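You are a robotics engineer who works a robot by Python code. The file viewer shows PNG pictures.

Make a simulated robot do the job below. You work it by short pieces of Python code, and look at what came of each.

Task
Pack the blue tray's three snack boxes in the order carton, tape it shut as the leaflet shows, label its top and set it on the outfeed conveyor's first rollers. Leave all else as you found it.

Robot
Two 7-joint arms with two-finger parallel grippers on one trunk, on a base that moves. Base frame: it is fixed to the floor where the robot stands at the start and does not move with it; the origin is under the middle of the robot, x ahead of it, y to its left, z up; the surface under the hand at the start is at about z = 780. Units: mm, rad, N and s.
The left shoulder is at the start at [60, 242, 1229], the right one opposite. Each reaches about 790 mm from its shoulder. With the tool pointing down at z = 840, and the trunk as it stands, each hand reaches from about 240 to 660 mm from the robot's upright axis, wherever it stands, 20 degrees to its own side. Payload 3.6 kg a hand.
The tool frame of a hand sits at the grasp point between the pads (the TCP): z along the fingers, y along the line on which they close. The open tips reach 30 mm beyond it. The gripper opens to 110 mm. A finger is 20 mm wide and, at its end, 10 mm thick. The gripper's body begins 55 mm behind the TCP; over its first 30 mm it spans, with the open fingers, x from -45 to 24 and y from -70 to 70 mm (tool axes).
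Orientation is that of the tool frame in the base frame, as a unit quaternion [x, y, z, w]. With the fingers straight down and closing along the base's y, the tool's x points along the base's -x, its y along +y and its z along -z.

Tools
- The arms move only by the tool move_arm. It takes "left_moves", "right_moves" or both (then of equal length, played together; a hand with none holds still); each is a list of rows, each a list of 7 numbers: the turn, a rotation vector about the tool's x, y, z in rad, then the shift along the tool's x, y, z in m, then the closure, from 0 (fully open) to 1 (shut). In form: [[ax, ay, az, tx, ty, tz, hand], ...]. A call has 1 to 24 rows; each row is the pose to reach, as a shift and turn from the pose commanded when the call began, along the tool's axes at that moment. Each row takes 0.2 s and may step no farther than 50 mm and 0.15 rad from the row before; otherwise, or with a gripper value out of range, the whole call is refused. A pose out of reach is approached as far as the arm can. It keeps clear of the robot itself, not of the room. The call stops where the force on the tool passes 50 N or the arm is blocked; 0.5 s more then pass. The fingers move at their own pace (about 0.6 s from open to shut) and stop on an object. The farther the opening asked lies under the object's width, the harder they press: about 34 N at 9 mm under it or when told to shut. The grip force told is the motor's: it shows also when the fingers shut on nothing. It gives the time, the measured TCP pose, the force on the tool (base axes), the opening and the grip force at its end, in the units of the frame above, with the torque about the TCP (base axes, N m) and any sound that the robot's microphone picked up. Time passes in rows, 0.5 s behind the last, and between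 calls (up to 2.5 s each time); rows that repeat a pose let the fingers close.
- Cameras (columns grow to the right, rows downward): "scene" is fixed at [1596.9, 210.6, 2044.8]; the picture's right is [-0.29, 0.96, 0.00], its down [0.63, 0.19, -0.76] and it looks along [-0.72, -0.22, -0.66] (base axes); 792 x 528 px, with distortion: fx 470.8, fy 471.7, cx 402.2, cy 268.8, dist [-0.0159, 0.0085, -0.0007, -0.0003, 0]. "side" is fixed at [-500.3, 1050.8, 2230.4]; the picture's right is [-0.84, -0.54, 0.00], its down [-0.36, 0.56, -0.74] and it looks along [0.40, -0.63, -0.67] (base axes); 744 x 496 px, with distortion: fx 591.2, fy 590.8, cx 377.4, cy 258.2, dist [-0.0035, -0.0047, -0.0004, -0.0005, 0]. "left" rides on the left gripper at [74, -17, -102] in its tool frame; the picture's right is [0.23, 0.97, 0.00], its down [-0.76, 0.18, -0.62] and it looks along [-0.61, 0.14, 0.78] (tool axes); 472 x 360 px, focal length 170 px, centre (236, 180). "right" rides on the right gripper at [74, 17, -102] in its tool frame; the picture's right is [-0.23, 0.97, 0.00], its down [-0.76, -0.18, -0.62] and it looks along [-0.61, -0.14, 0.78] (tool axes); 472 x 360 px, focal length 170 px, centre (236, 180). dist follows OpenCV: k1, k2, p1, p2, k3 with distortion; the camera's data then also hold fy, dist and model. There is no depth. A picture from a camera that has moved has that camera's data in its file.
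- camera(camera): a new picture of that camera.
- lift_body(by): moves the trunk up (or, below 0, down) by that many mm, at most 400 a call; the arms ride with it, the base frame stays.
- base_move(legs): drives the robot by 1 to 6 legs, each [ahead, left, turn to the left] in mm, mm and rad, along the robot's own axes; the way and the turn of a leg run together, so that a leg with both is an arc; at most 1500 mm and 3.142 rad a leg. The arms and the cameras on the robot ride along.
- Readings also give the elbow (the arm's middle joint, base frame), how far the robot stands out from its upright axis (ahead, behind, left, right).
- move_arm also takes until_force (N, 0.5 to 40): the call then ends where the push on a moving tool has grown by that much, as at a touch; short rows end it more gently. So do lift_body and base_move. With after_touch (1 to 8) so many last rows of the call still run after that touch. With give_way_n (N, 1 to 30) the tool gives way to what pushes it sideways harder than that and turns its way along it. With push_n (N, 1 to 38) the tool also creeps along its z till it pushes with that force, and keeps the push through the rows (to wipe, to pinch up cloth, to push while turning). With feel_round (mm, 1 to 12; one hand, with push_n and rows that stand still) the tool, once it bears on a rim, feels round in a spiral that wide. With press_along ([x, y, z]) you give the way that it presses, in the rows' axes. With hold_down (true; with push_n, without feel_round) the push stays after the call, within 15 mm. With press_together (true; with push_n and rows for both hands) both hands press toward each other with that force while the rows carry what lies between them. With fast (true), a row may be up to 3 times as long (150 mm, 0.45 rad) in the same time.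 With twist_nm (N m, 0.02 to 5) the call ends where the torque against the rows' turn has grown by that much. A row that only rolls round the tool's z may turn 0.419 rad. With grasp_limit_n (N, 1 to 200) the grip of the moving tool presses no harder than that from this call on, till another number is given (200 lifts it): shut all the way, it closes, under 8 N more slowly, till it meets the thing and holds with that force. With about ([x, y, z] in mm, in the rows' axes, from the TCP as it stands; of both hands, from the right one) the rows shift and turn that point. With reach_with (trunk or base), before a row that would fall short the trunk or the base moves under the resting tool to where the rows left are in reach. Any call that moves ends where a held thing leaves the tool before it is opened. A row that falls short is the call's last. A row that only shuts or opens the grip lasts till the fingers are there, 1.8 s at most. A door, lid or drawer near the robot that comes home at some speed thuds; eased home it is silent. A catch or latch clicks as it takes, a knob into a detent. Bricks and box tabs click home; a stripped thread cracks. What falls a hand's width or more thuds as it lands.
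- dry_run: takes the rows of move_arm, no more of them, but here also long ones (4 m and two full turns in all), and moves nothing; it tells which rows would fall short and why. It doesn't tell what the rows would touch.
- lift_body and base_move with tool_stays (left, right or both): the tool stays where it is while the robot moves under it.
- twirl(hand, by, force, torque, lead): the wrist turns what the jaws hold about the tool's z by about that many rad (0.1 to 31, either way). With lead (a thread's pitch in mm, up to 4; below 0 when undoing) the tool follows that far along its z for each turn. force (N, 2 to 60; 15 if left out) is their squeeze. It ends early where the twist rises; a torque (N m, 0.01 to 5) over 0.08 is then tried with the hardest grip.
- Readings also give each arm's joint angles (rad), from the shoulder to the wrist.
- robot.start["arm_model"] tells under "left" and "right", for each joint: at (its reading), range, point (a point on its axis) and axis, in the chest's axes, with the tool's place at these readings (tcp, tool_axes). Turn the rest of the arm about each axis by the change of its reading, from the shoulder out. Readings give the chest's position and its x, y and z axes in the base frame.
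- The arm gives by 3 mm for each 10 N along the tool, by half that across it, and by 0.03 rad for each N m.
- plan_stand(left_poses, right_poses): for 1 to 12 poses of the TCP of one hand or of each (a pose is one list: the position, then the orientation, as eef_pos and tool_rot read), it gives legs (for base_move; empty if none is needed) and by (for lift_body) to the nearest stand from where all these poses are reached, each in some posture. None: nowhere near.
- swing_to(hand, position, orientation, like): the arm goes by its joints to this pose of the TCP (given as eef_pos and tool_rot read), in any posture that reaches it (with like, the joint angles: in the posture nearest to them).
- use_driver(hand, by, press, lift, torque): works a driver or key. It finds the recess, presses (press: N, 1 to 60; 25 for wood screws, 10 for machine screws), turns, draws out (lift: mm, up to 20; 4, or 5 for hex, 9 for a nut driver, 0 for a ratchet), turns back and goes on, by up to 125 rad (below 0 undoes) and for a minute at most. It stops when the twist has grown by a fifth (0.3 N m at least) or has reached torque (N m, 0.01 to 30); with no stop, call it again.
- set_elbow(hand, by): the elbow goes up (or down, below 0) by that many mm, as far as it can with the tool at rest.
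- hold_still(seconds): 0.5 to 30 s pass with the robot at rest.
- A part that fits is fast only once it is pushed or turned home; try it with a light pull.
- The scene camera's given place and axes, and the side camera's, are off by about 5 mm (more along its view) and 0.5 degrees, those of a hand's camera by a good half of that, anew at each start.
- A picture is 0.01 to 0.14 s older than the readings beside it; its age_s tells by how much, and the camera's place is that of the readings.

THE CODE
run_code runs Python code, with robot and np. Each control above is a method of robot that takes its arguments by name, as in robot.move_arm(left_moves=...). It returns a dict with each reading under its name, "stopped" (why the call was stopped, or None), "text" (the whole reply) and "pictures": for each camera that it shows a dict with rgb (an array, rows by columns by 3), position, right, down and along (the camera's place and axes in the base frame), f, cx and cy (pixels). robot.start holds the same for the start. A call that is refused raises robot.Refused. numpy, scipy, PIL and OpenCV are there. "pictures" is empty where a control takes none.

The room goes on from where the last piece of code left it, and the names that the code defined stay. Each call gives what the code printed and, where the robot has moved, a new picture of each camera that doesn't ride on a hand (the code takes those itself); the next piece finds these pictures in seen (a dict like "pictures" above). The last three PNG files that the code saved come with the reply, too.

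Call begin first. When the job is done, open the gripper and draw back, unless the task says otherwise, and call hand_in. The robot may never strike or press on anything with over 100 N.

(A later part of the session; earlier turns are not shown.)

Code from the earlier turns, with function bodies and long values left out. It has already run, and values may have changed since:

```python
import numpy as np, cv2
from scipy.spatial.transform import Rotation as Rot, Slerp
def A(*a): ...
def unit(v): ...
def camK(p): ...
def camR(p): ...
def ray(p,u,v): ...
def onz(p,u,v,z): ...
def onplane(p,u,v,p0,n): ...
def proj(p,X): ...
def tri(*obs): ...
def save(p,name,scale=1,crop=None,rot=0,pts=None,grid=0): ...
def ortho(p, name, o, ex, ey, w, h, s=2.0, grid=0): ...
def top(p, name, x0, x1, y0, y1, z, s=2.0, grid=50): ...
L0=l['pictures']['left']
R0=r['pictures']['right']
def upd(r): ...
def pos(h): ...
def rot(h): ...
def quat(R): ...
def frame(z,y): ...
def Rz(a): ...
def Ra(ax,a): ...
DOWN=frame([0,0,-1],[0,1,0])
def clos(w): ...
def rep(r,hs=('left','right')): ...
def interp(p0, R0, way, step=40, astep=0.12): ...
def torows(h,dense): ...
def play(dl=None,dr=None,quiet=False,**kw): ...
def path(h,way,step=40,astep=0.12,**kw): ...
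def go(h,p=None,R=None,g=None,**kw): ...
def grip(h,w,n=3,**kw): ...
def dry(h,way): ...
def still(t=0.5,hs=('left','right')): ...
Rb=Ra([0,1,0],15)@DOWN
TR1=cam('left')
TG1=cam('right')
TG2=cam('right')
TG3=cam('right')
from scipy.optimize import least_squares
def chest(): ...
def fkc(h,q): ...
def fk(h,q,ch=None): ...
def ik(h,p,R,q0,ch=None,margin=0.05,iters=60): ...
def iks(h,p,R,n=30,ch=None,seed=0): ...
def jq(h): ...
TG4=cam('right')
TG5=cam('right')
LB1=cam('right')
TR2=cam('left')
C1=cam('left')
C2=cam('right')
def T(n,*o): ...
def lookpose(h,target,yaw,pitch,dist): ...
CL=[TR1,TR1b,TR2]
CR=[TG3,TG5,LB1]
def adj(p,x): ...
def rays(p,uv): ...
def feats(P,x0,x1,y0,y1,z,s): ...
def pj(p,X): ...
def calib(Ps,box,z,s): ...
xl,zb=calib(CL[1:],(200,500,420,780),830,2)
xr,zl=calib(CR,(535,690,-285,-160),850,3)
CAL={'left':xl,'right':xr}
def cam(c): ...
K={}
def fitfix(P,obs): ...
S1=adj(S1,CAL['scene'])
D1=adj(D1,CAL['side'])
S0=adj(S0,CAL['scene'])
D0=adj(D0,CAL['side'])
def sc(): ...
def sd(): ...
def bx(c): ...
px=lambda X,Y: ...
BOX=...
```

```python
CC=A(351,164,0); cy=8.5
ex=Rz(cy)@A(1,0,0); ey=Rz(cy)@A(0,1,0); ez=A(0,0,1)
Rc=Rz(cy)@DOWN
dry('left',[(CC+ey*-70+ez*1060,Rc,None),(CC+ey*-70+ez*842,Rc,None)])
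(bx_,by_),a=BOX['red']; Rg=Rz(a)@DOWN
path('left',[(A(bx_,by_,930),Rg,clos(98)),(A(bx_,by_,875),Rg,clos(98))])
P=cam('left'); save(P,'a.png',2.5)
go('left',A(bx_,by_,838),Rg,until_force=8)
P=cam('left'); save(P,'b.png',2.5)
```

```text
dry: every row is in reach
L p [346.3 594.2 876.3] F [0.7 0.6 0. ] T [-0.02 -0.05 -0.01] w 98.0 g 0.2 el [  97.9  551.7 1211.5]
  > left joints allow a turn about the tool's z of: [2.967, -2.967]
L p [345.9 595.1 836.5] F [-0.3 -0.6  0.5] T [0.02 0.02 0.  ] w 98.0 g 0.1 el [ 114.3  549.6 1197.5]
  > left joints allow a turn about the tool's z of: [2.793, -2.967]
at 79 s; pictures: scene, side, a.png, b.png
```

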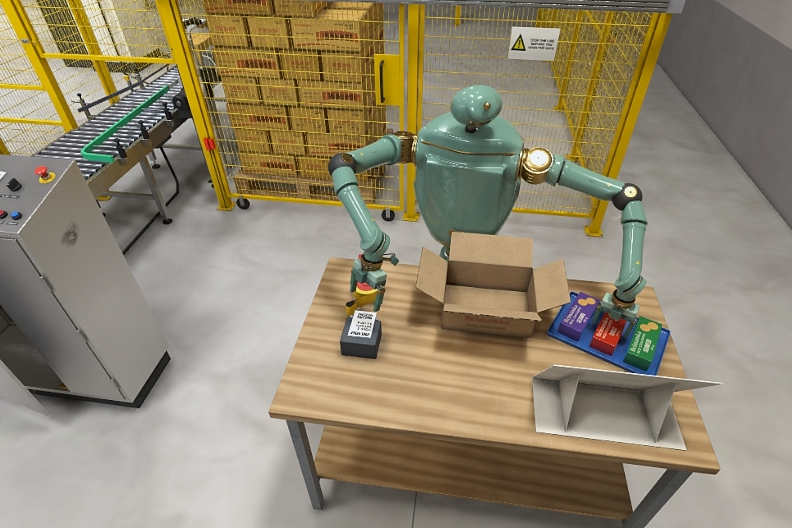

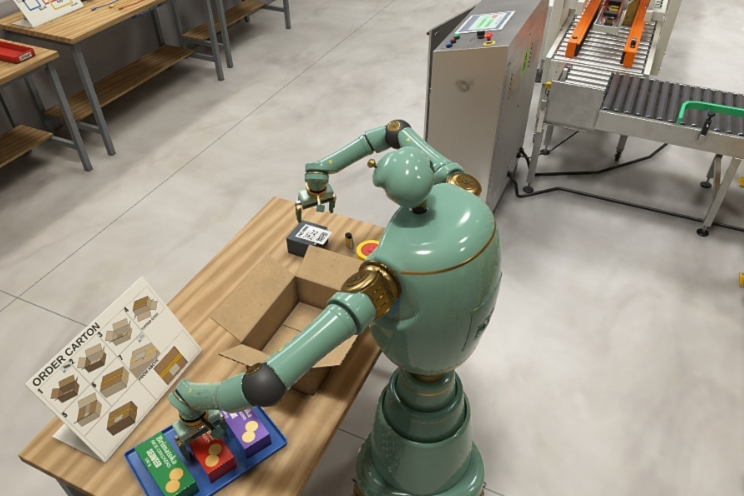

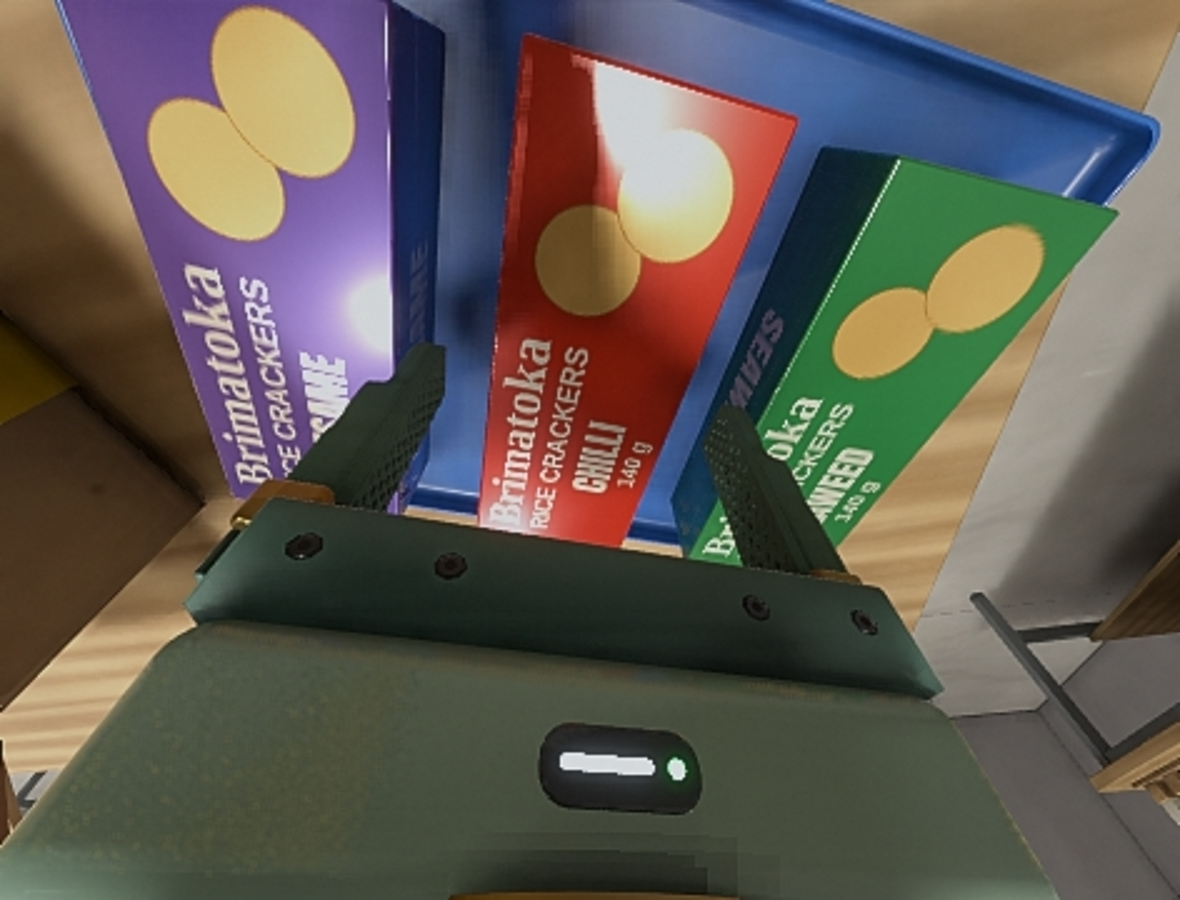

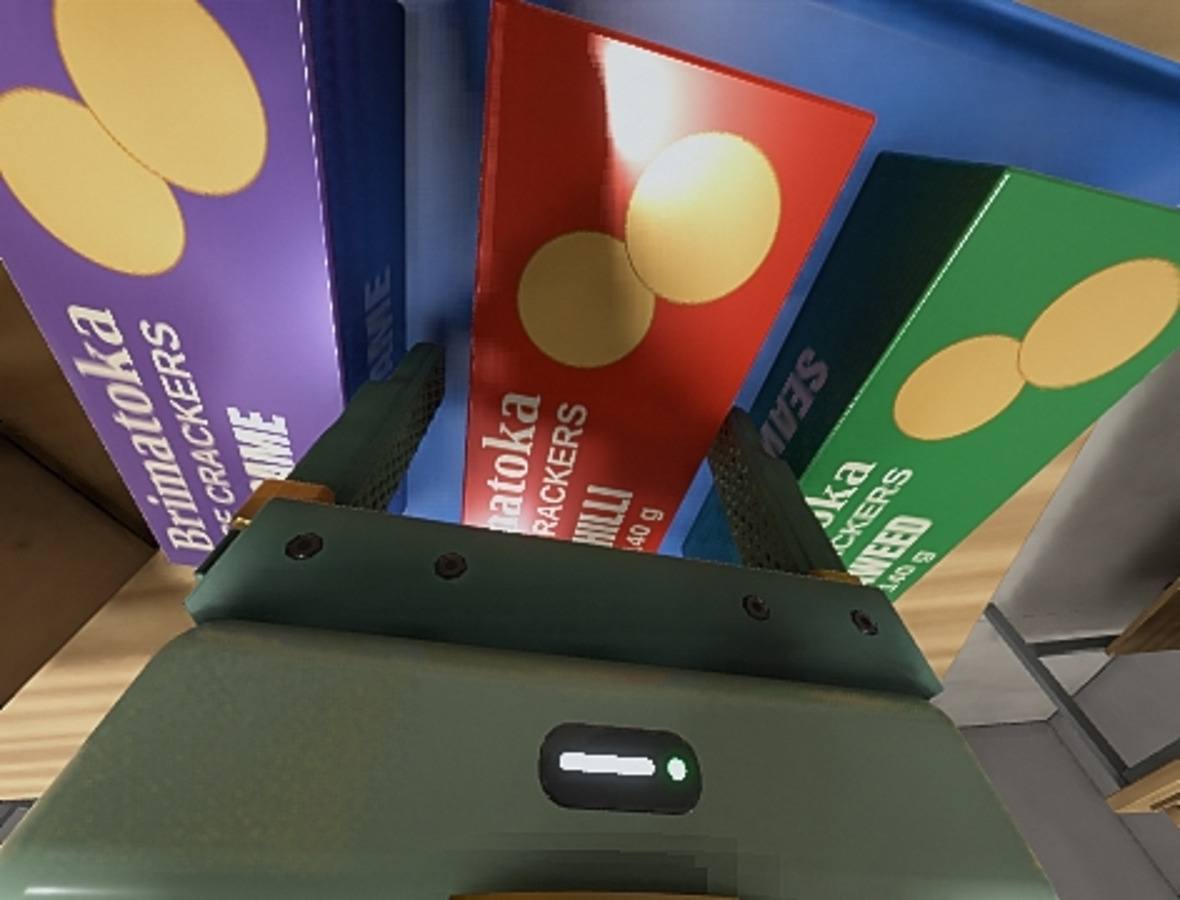

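```python
grip('left',0,n=6,grasp_limit_n=15)
p=pos('left')
path('left',[(A(p[0],p[1],1075),None,None),(CC+ey*-66+ez*1075,Rc,None),(CC+ey*-66+ez*975,Rc,None)])
P=cam('left'); save(P,'a.png',2.5)
```

```text
L p [346.9 594.4 836.9] F [1.7 0.9 1.2] T [ 0.    0.06 -0.01] w 75.6 g 13.4 el [ 113.3  549.3 1196.1]
  > left joints allow a turn about the tool's z of: [2.793, -2.967]
L p [362.8  97.6 977.3] F [ 0.3  0.1 -2.9] T [0.02 0.   0.01] w 75.8 g 13.5 el [ 332.3  387.3 1175.5]
  > left joints allow a turn about the tool's z of: [5.76, -0.698]
at 89 s; pictures: scene, side, a.png
```

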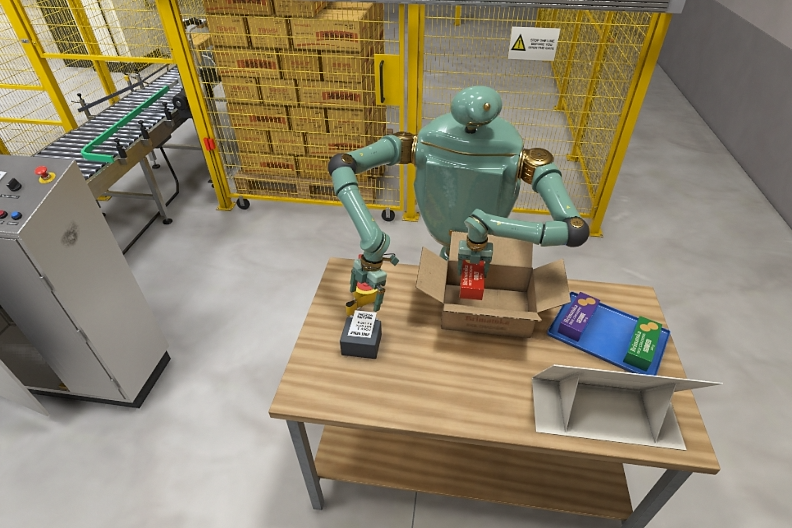

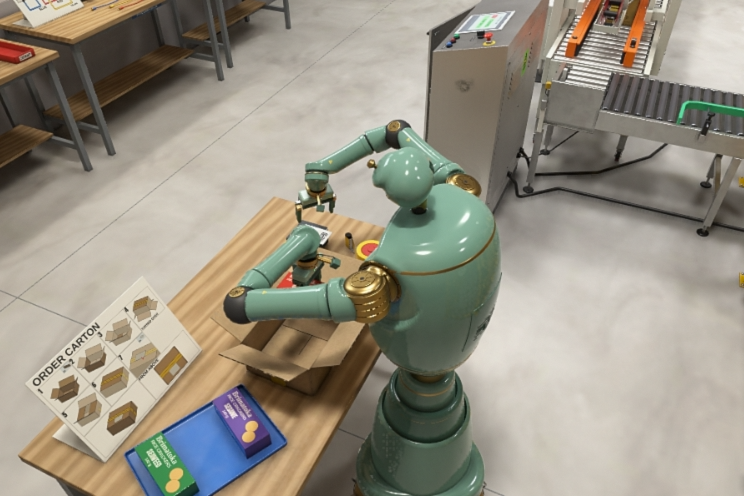

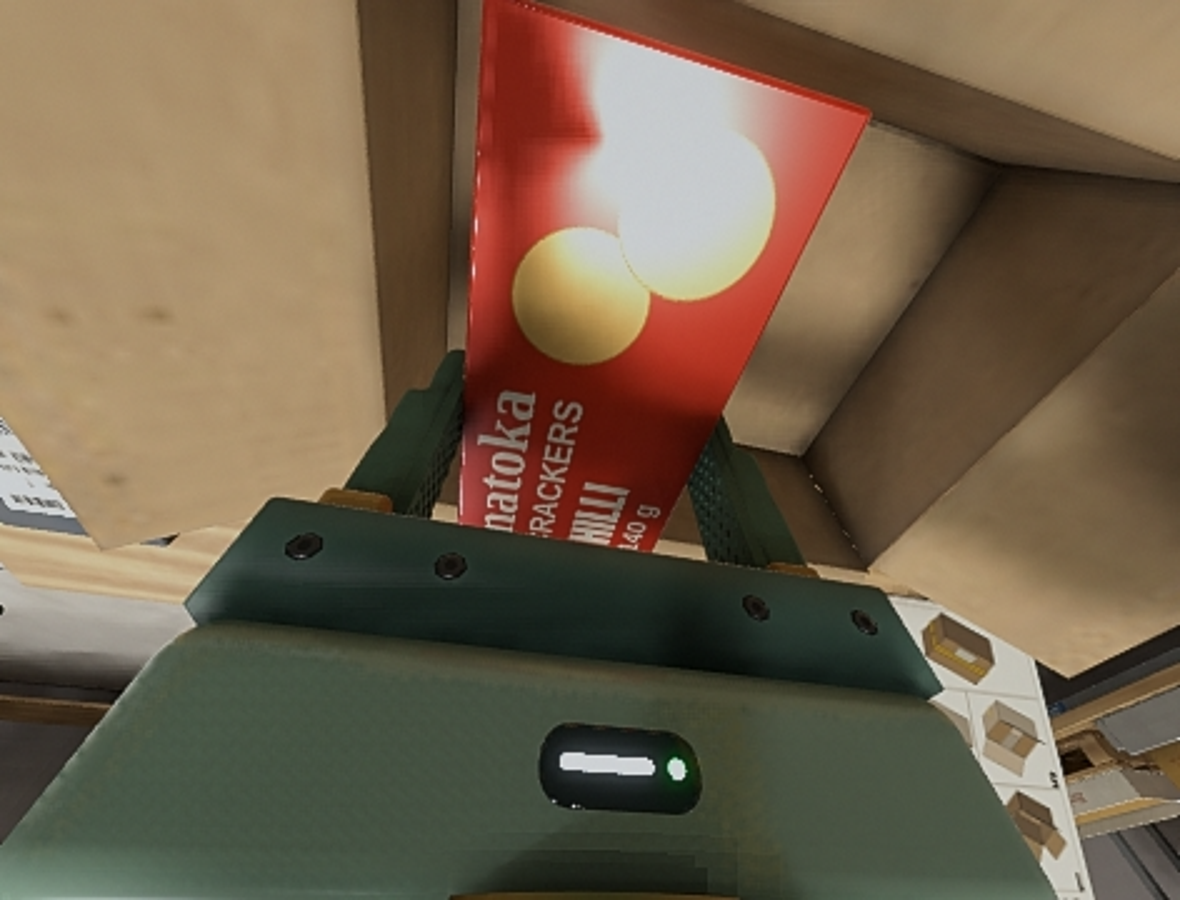

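```python
go('left',CC+ey*-66+ez*890,Rc,until_force=5,step=20)
r=go('left',CC+ey*-66+ez*830,Rc,until_force=4,step=5)
P=cam('left'); save(P,'a.png',2.5)
```

```text
L p [360.   99.8 890.8] F [-0.1  0.8 -1.9] T [0.01 0.02 0.01] w 75.9 g 13.1 el [ 314.7  384.7 1113.4]
  > left joints allow a turn about the tool's z of: [5.236, -0.698]
L p [361.8  98.4 840.9] F [ 0.1 -0.3 -2.1] T [ 0.01  0.   -0.02] w 75.9 g 13.6 el [ 304.3  374.6 1082.6]
  STOPPED: stopped in row 13 (left hand): the force on the tool changed by as much as was asked; the commanded pose now lies on the row's line, as far along as the tool got
  > left joints allow a turn about the tool's z of: [5.061, -0.873]
  > stopped in row 13 (left hand): the force on the tool changed by as much as was asked; the commanded pose now lies on the row's line, as far along as the tool got
at 98 s; pictures: scene, side, a.png
```

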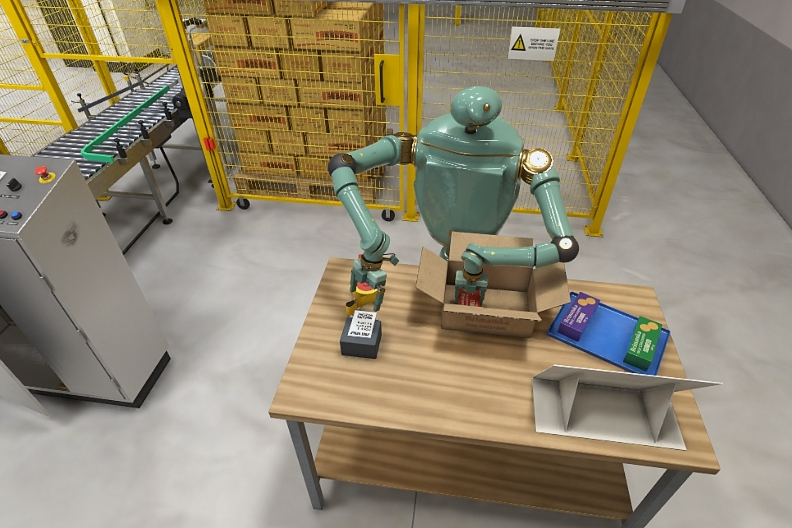

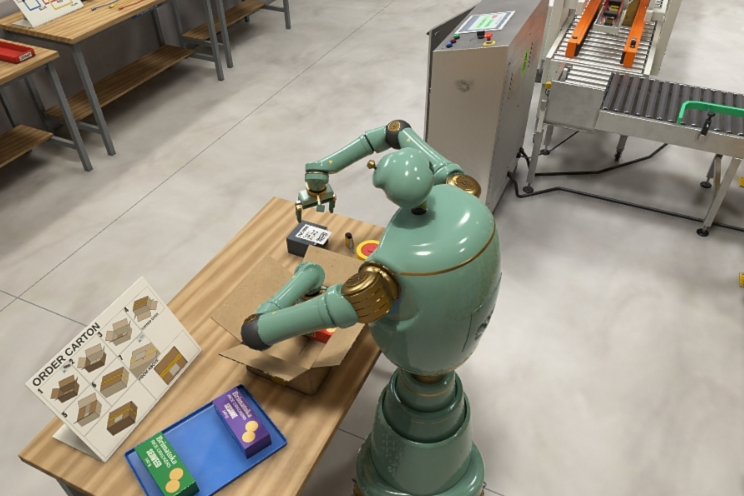

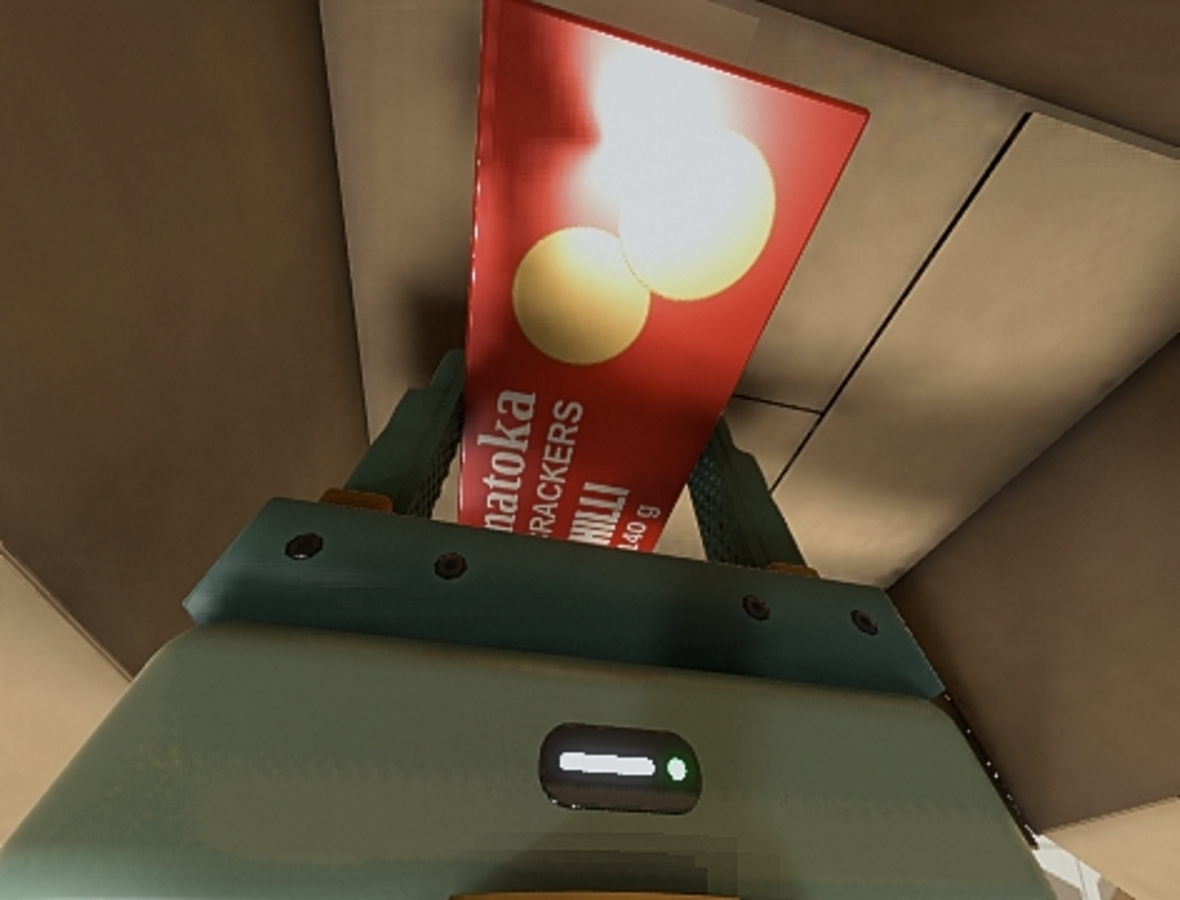

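```python
_rep=rep
def rep(r,hs=('left','right')):
    if isinstance(hs,str): hs=(hs,)
    for h in hs:
        print(h[0].upper(),'p',A(r[h+'_eef_pos']),'F',A(r[h+'_contact_force']),'T',A(r[h+'_ft_torque']),'w',r[h+'_grip_width'],'g',r[h+'_grasp_force'],'el',A(r[h+'_elbow']))
    for ln in r['text'].split('\n'):
        k=ln.split(':')[0]
        if 'joints allow' in ln: continue
        if not (k.startswith(('left_','right_')) or k in('clock','trunk travel left (down, up)','robot x, y, heading','stands out','chest position','chest axes')): print('  >',ln[:260])
grip('left',90,n=3)
p=pos('left')
(bx_,by_),a=BOX['green']; Rg=Rz(a)@DOWN
path('left',[(A(p[0],p[1],1040),None,None),(A(bx_,by_,1040),Rg,clos(98)),(A(bx_,by_,875),Rg,None)])
r=go('left',A(bx_,by_,838),Rg,until_force=8)
if not r['stopped']:
    grip('left',0,n=6,grasp_limit_n=15)
    P=cam('left'); save(P,'a.png',2)
    p=pos('left')
    path('left',[(A(p[0],p[1],1075),None,None),(CC+ey*28+ez*1075,Rc,None),(CC+ey*28+ez*975,Rc,None)])
    P=cam('left'); save(P,'b.png',2)
```

```text
L p [361.9  98.1 840.5] F [0.8 0.7 0.1] T [-0.01  0.   -0.01] w 89.9 g 0.1 el [ 304.3  374.6 1082.6]
L p [383.8 699.  874.7] F [-1.   0.8  0. ] T [ 0.02 -0.01 -0.03] w 89.9 g 0.1 el [ 174.3  525.7 1165.6]
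L p [381.8 700.5 837.6] F [-0.8  0.4 -0.1] T [ 0.   -0.04 -0.01] w 89.9 g 0.1 el [ 190.6  512.4 1139. ]
L p [382.2 700.2 837.9] F [-0.9 -0.4  2.2] T [-0.02 -0.02 -0.03] w 75.7 g 13.3 el [ 188.5  511.4 1138. ]
L p [349.4 191.  977.3] F [ 0.7 -0.1 -1.3] T [ 0.01 -0.02 -0.02] w 75.7 g 13.7 el [ 264.5  468.7 1169.9]
at 117 s; pictures: scene, side, a.png, b.png
```

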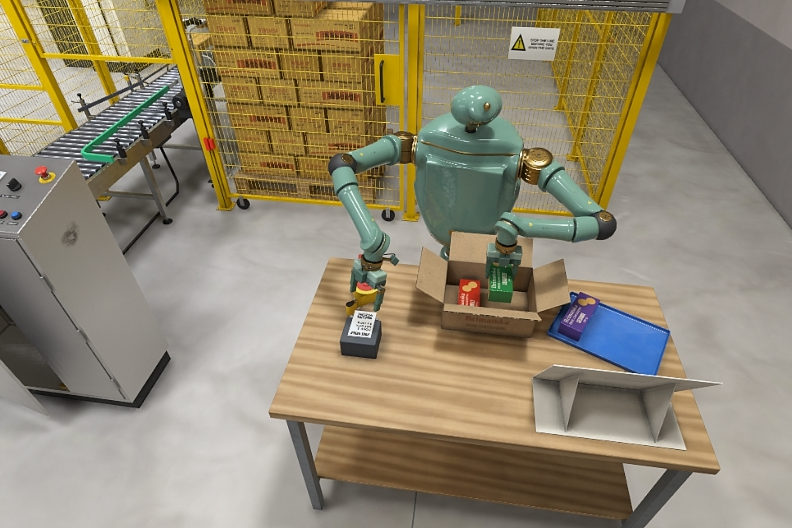

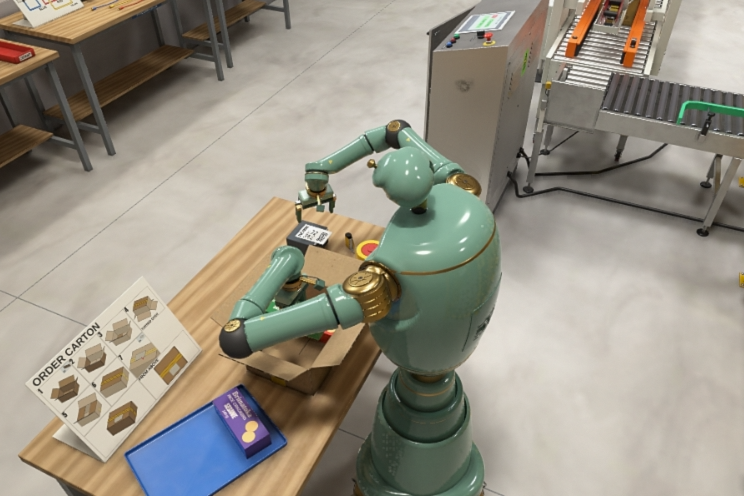

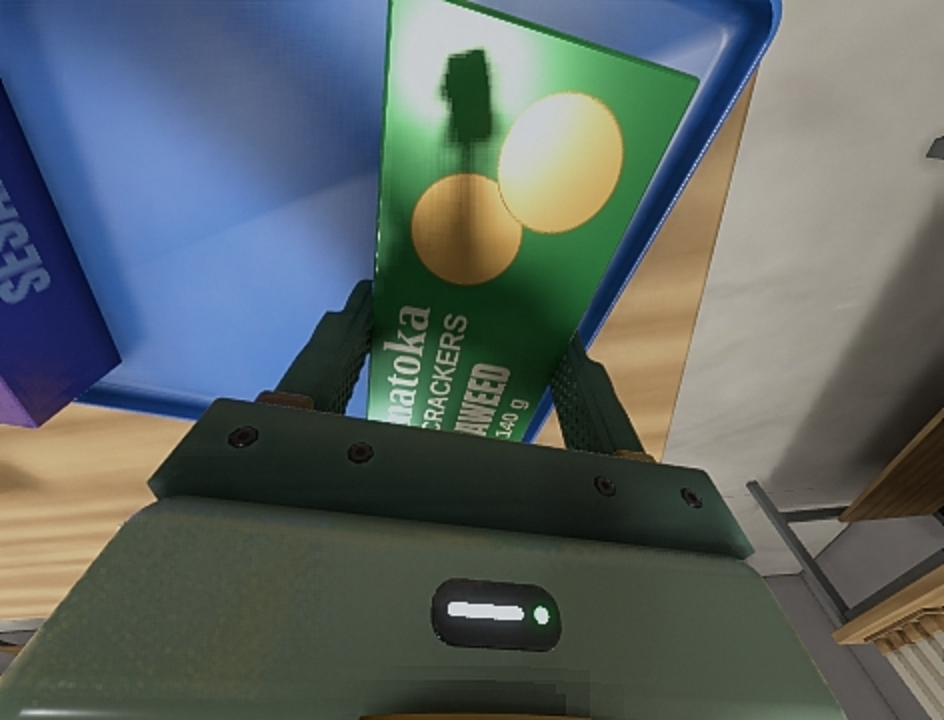

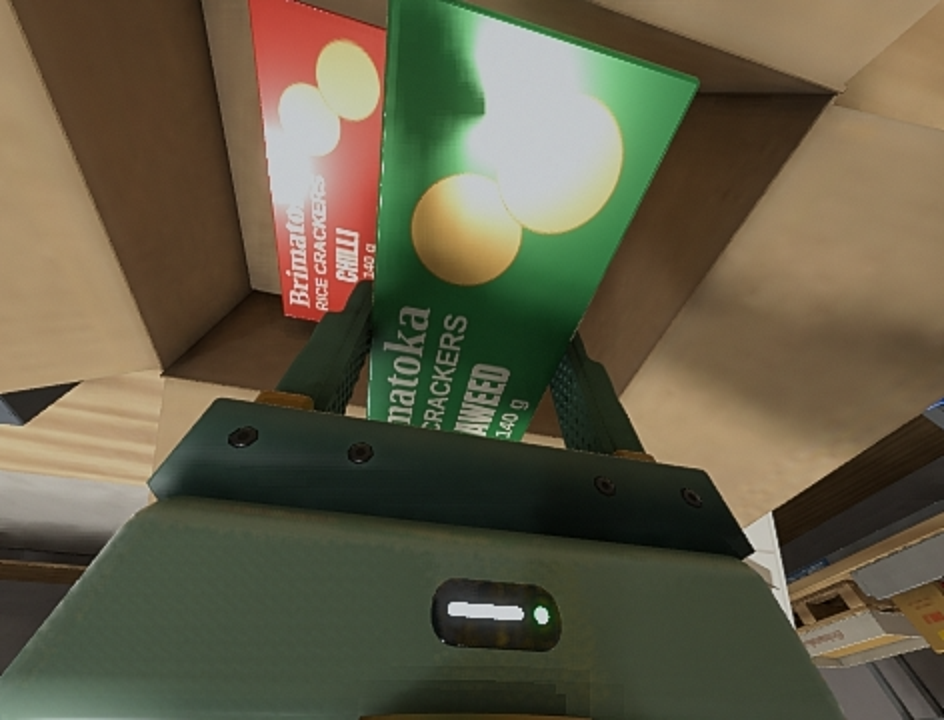

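```python
def interp(p0,R0,way,step=40,astep=0.12):
    out=[]; p=A(p0);R=R0; gl=None
    for (q,Q,g) in way:
        q=p if q is None else A(q); Q=R if Q is None else Q; gl=gl if g is None else g
        rv=Rot.from_matrix(R.T@Q).as_rotvec()
        n=max(1,int(np.ceil(max(np.linalg.norm(q-p)/step,np.linalg.norm(rv)/astep)-1e-6)))
        for i in range(1,n+1): out.append((p+(q-p)*i/n,R@Rot.from_rotvec(rv*i/n).as_matrix(),gl))
        p,R=q,Q
    return out
r=go('left',CC+ey*28+ez*847,Rc,until_force=5,step=20)
if not r['stopped']:
    r=go('left',CC+ey*-14+ez*847,Rc,until_force=5,step=6)
    r=go('left',pos('left')*A(1,1,0)+ez*832,Rc,until_force=4,step=4)
P=cam('left'); save(P,'a.png',2)
```

```text
L p [347.3 191.8 845.8] F [-0.2  0.1 -2.2] T [-0.02 -0.01 -0.03] w 75.7 g 13.4 el [ 243.1  455.1 1093.5]
L p [352.1 150.6 848.1] F [-0.2  0.8 -1.6] T [ 0.02 -0.02  0.01] w 75.7 g 13.5 el [ 267.7  422.6 1080.7]
L p [351.4 150.3 841.6] F [ 0.4 -0.2 -1.4] T [-0.02 -0.02 -0.04] w 75.7 g 13.2 el [ 265.6  420.5 1077.8]
  > stopped in row 4 (left hand): the force on the tool changed by as much as was asked; the commanded pose now lies on the row's line, as far along as the tool got
at 128 s; pictures: scene, side, a.png
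```

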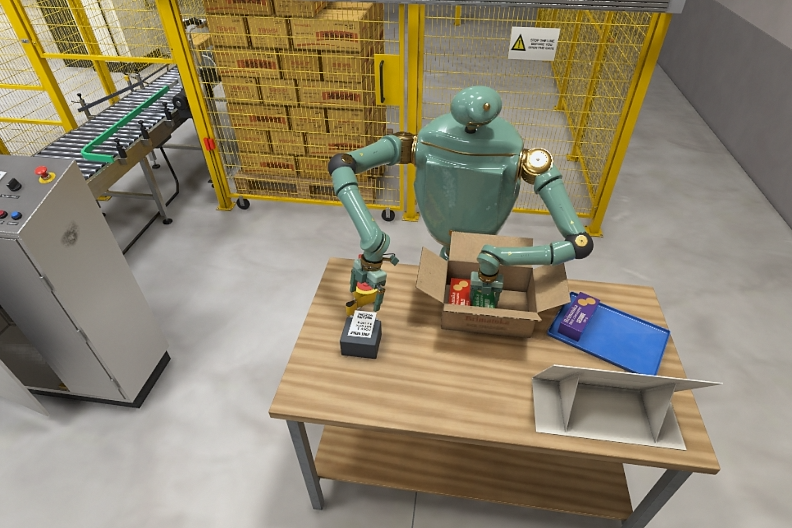

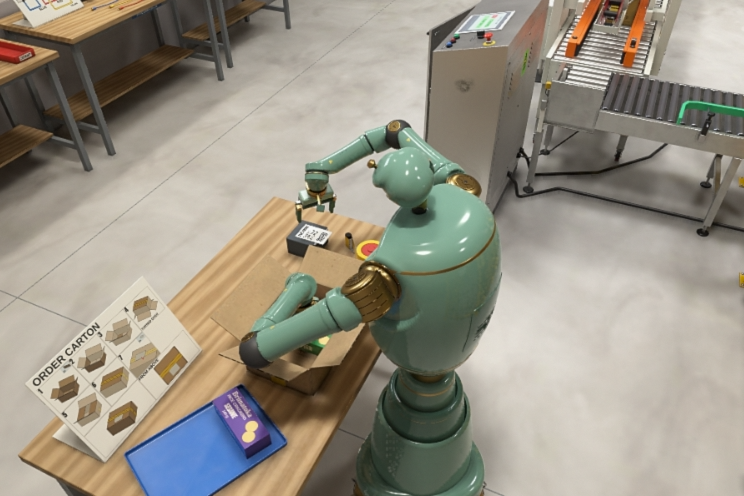

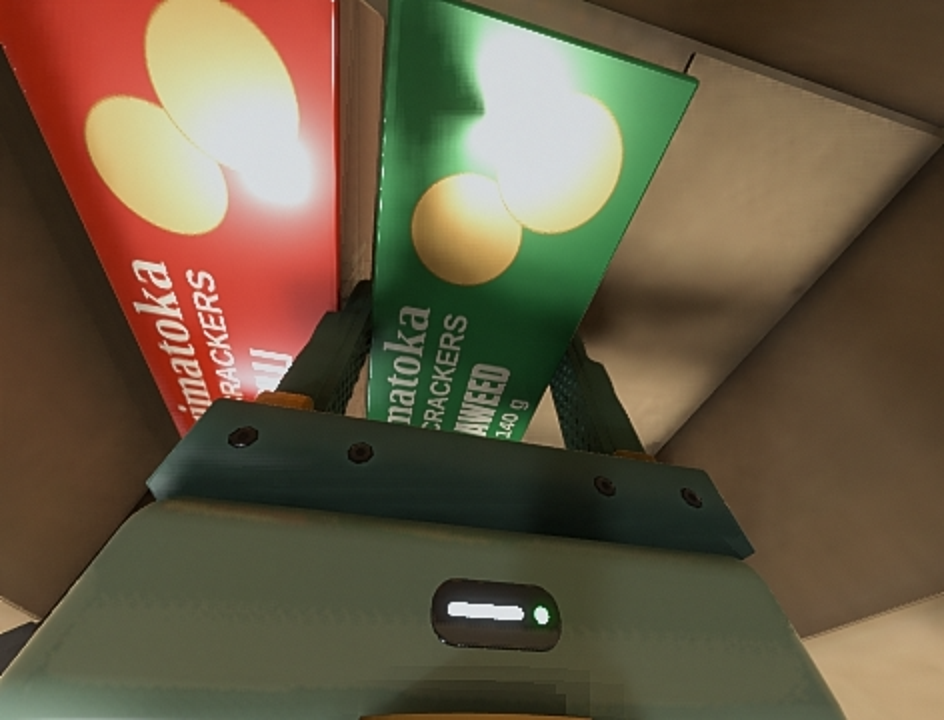

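```python
grip('left',85,n=3)
p=pos('left')
(bx_,by_),a=BOX['purple']; Rg=Rz(a)@DOWN; d=Rz(a)@A(1,0,0); g0=A(bx_,by_,0)-12*d
path('left',[(A(p[0],p[1],1040),None,None),(g0+A(0,15,1040),Rg,clos(96)),(g0+A(0,15,890),Rg,None),(g0+A(0,0,875),Rg,None)])
r=go('left',g0+ez*838,Rg,until_force=6)
if not r['stopped']:
    grip('left',0,n=6,grasp_limit_n=15)
    P=cam('left'); save(P,'a.png',2)
    p=pos('left')
    path('left',[(p+A(0,0,35),None,None),(p+A(0,50,60),None,None),(A(p[0],p[1]+50,1075),None,None),(CC+ey*77-ex*12+ez*1075,Rc,None),(CC+ey*77-ex*12+ez*975,Rc,None)])
    P=cam('left'); save(P,'b.png',2)
```

```text
L p [352.4 152.2 842.4] F [0.  0.5 0.5] T [ 0.01 -0.02 -0.01] w 84.9 g 0.0 el [ 267.5  423.1 1081.9]
L p [303.2 489.6 873.8] F [-0.3 -0.7 -0.4] T [ 0.04 -0.02  0.04] w 96.0 g 0.0 el [  69.3  556.5 1220.2]
L p [303.2 494.6 840.1] F [ 0.1  0.8 -0.7] T [-0.01  0.01  0.07] w 96.0 g 0.0 el [  83.3  551.9 1209.4]
L p [302.8 494.7 838.5] F [ 0.4  0.8 -0.1] T [0.02 0.   0.  ] w 75.9 g 13.2 el [  83.3  551.9 1209.4]
L p [327.1 240.6 976.4] F [-0.1 -0.5 -1.7] T [-0.01  0.01  0.  ] w 75.9 g 13.1 el [ 205.4  501.6 1131.4]
at 144 s; pictures: scene, side, a.png, b.png
```

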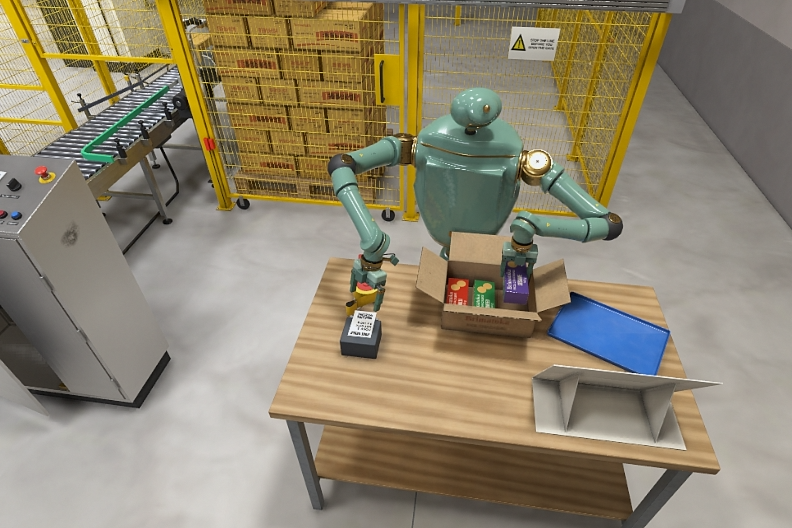

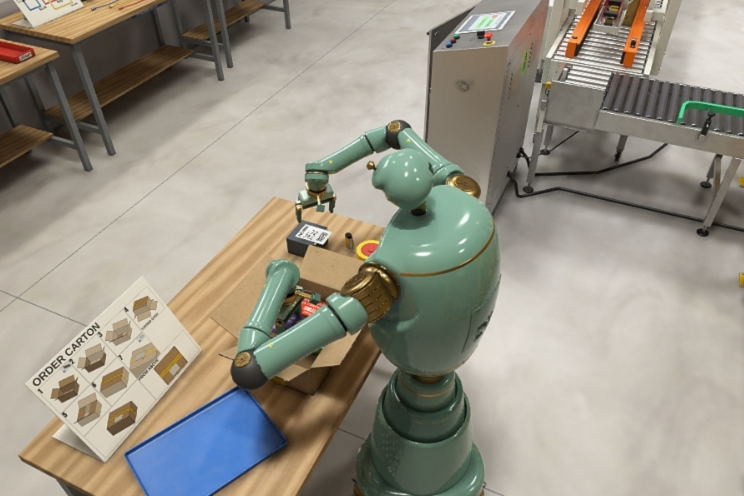

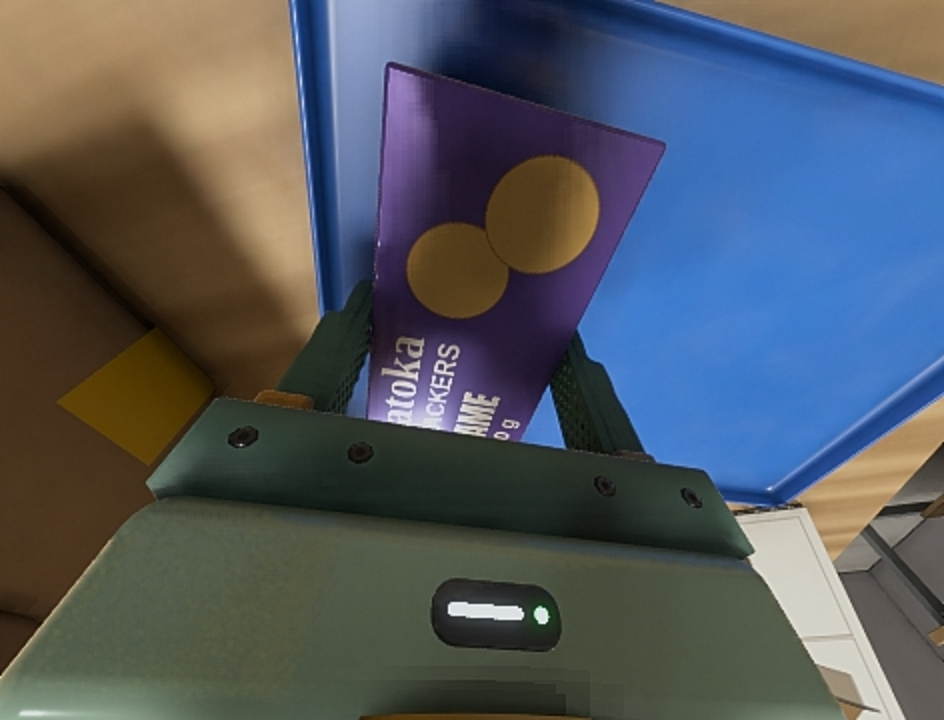

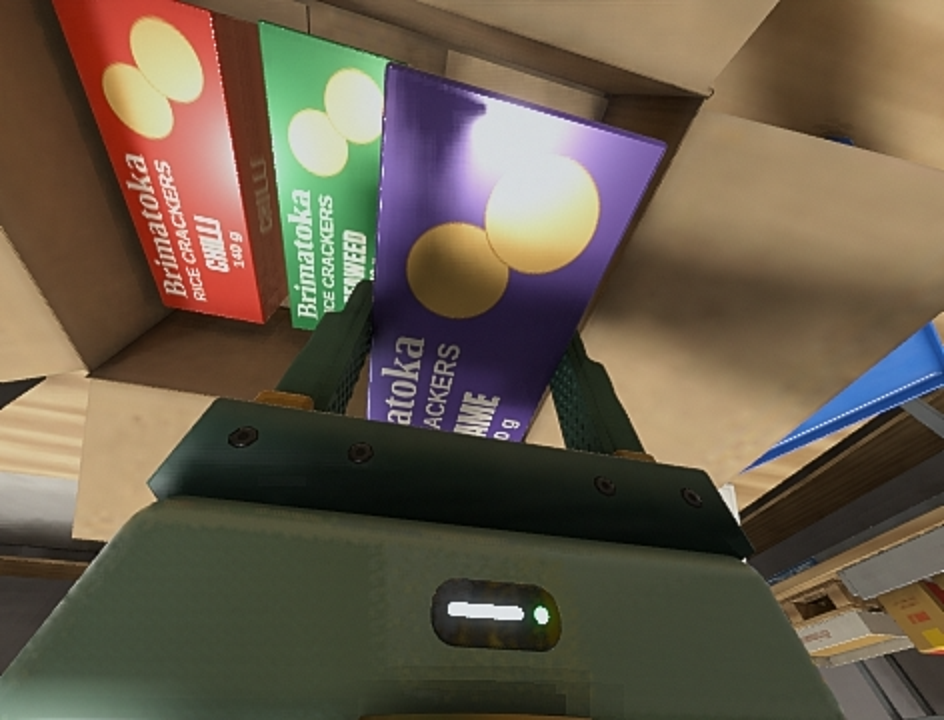

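```python
r=upd(robot.set_elbow(hand='left',by=90)); rep(r,'left')
t=CC+ey*78-ex*12
r=go('left',t+ez*870,Rc,until_force=5,step=20)
if not r['stopped']:
    r=go('left',t+ez*832,Rc,until_force=4,step=5)
P=cam('left'); save(P,'a.png',2)
```

```text
L p [327.2 240.6 976.4] F [ 0.3 -0.7 -1.8] T [-0.03  0.    0.02] w 75.9 g 12.8 el [ 224.8  507.  1210.3]
L p [327.4 239.8 869.9] F [ 0.1  0.4 -1.7] T [-0.01  0.03 -0.01] w 75.9 g 12.5 el [ 235.1  497.9 1161. ]
L p [326.3 239.3 842.1] F [ 0.4  0.8 -1.6] T [0.   0.02 0.03] w 75.9 g 12.8 el [ 234.4  487.6 1146.5]
  > stopped in row 8 (left hand): the force on the tool changed by as much as was asked; the commanded pose now lies on the row's line, as far along as the tool got
at 155 s; pictures: scene, side, a.png
```

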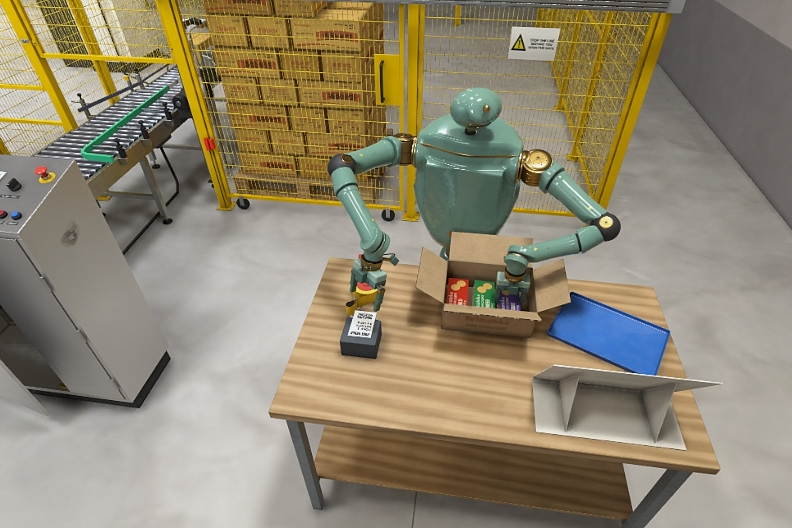

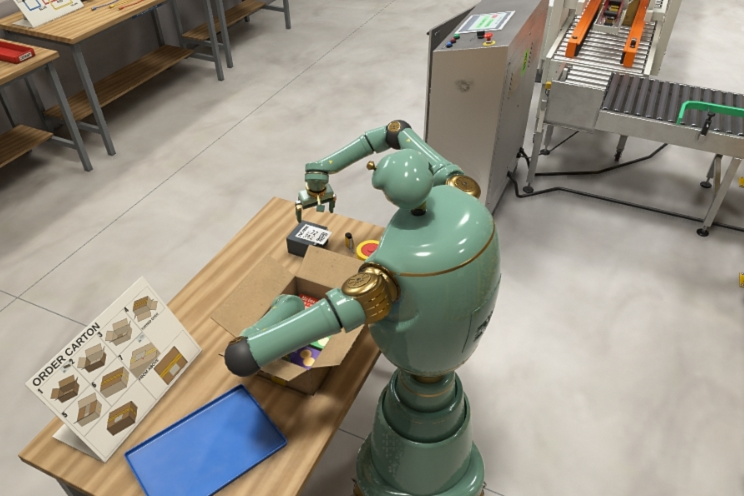

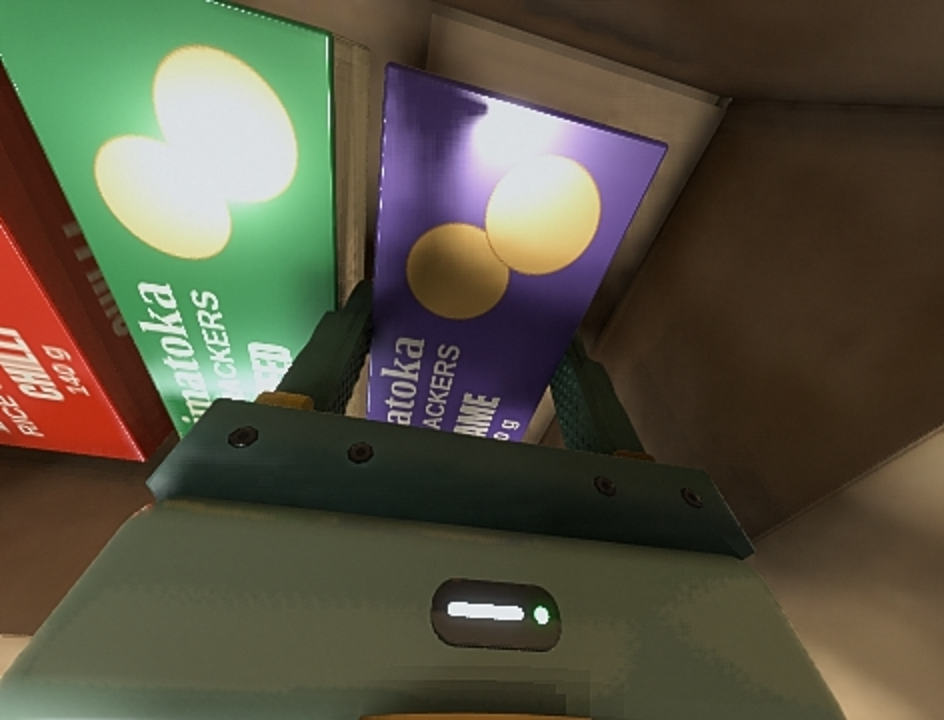

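```python
grip('left',85,n=3)
p=pos('left')
path('left',[(A(p[0],p[1],1050),None,None),(A(410,230,1120),Rz(8.5)@Rb,0)])
C3=cam('left'); 
top(C3,'a.png',100,620,-130,470,906,1.8,50)
save(C3,'b.png',2.5,grid=20)
```

```text
L p [326.2 239.6 842.3] F [ 0.5  0.  -0.1] T [-0.04  0.01 -0.02] w 84.9 g 0.1 el [ 237.   487.8 1148.2]
L p [ 410.4  227.8 1120.1] F [-0.1 -0.3 -0.3] T [ 0.01 -0.03  0.02] w 109.8 g 0.1 el [ 277.4  456.6 1292. ]
at 161 s; pictures: scene, side, a.png, b.png
```

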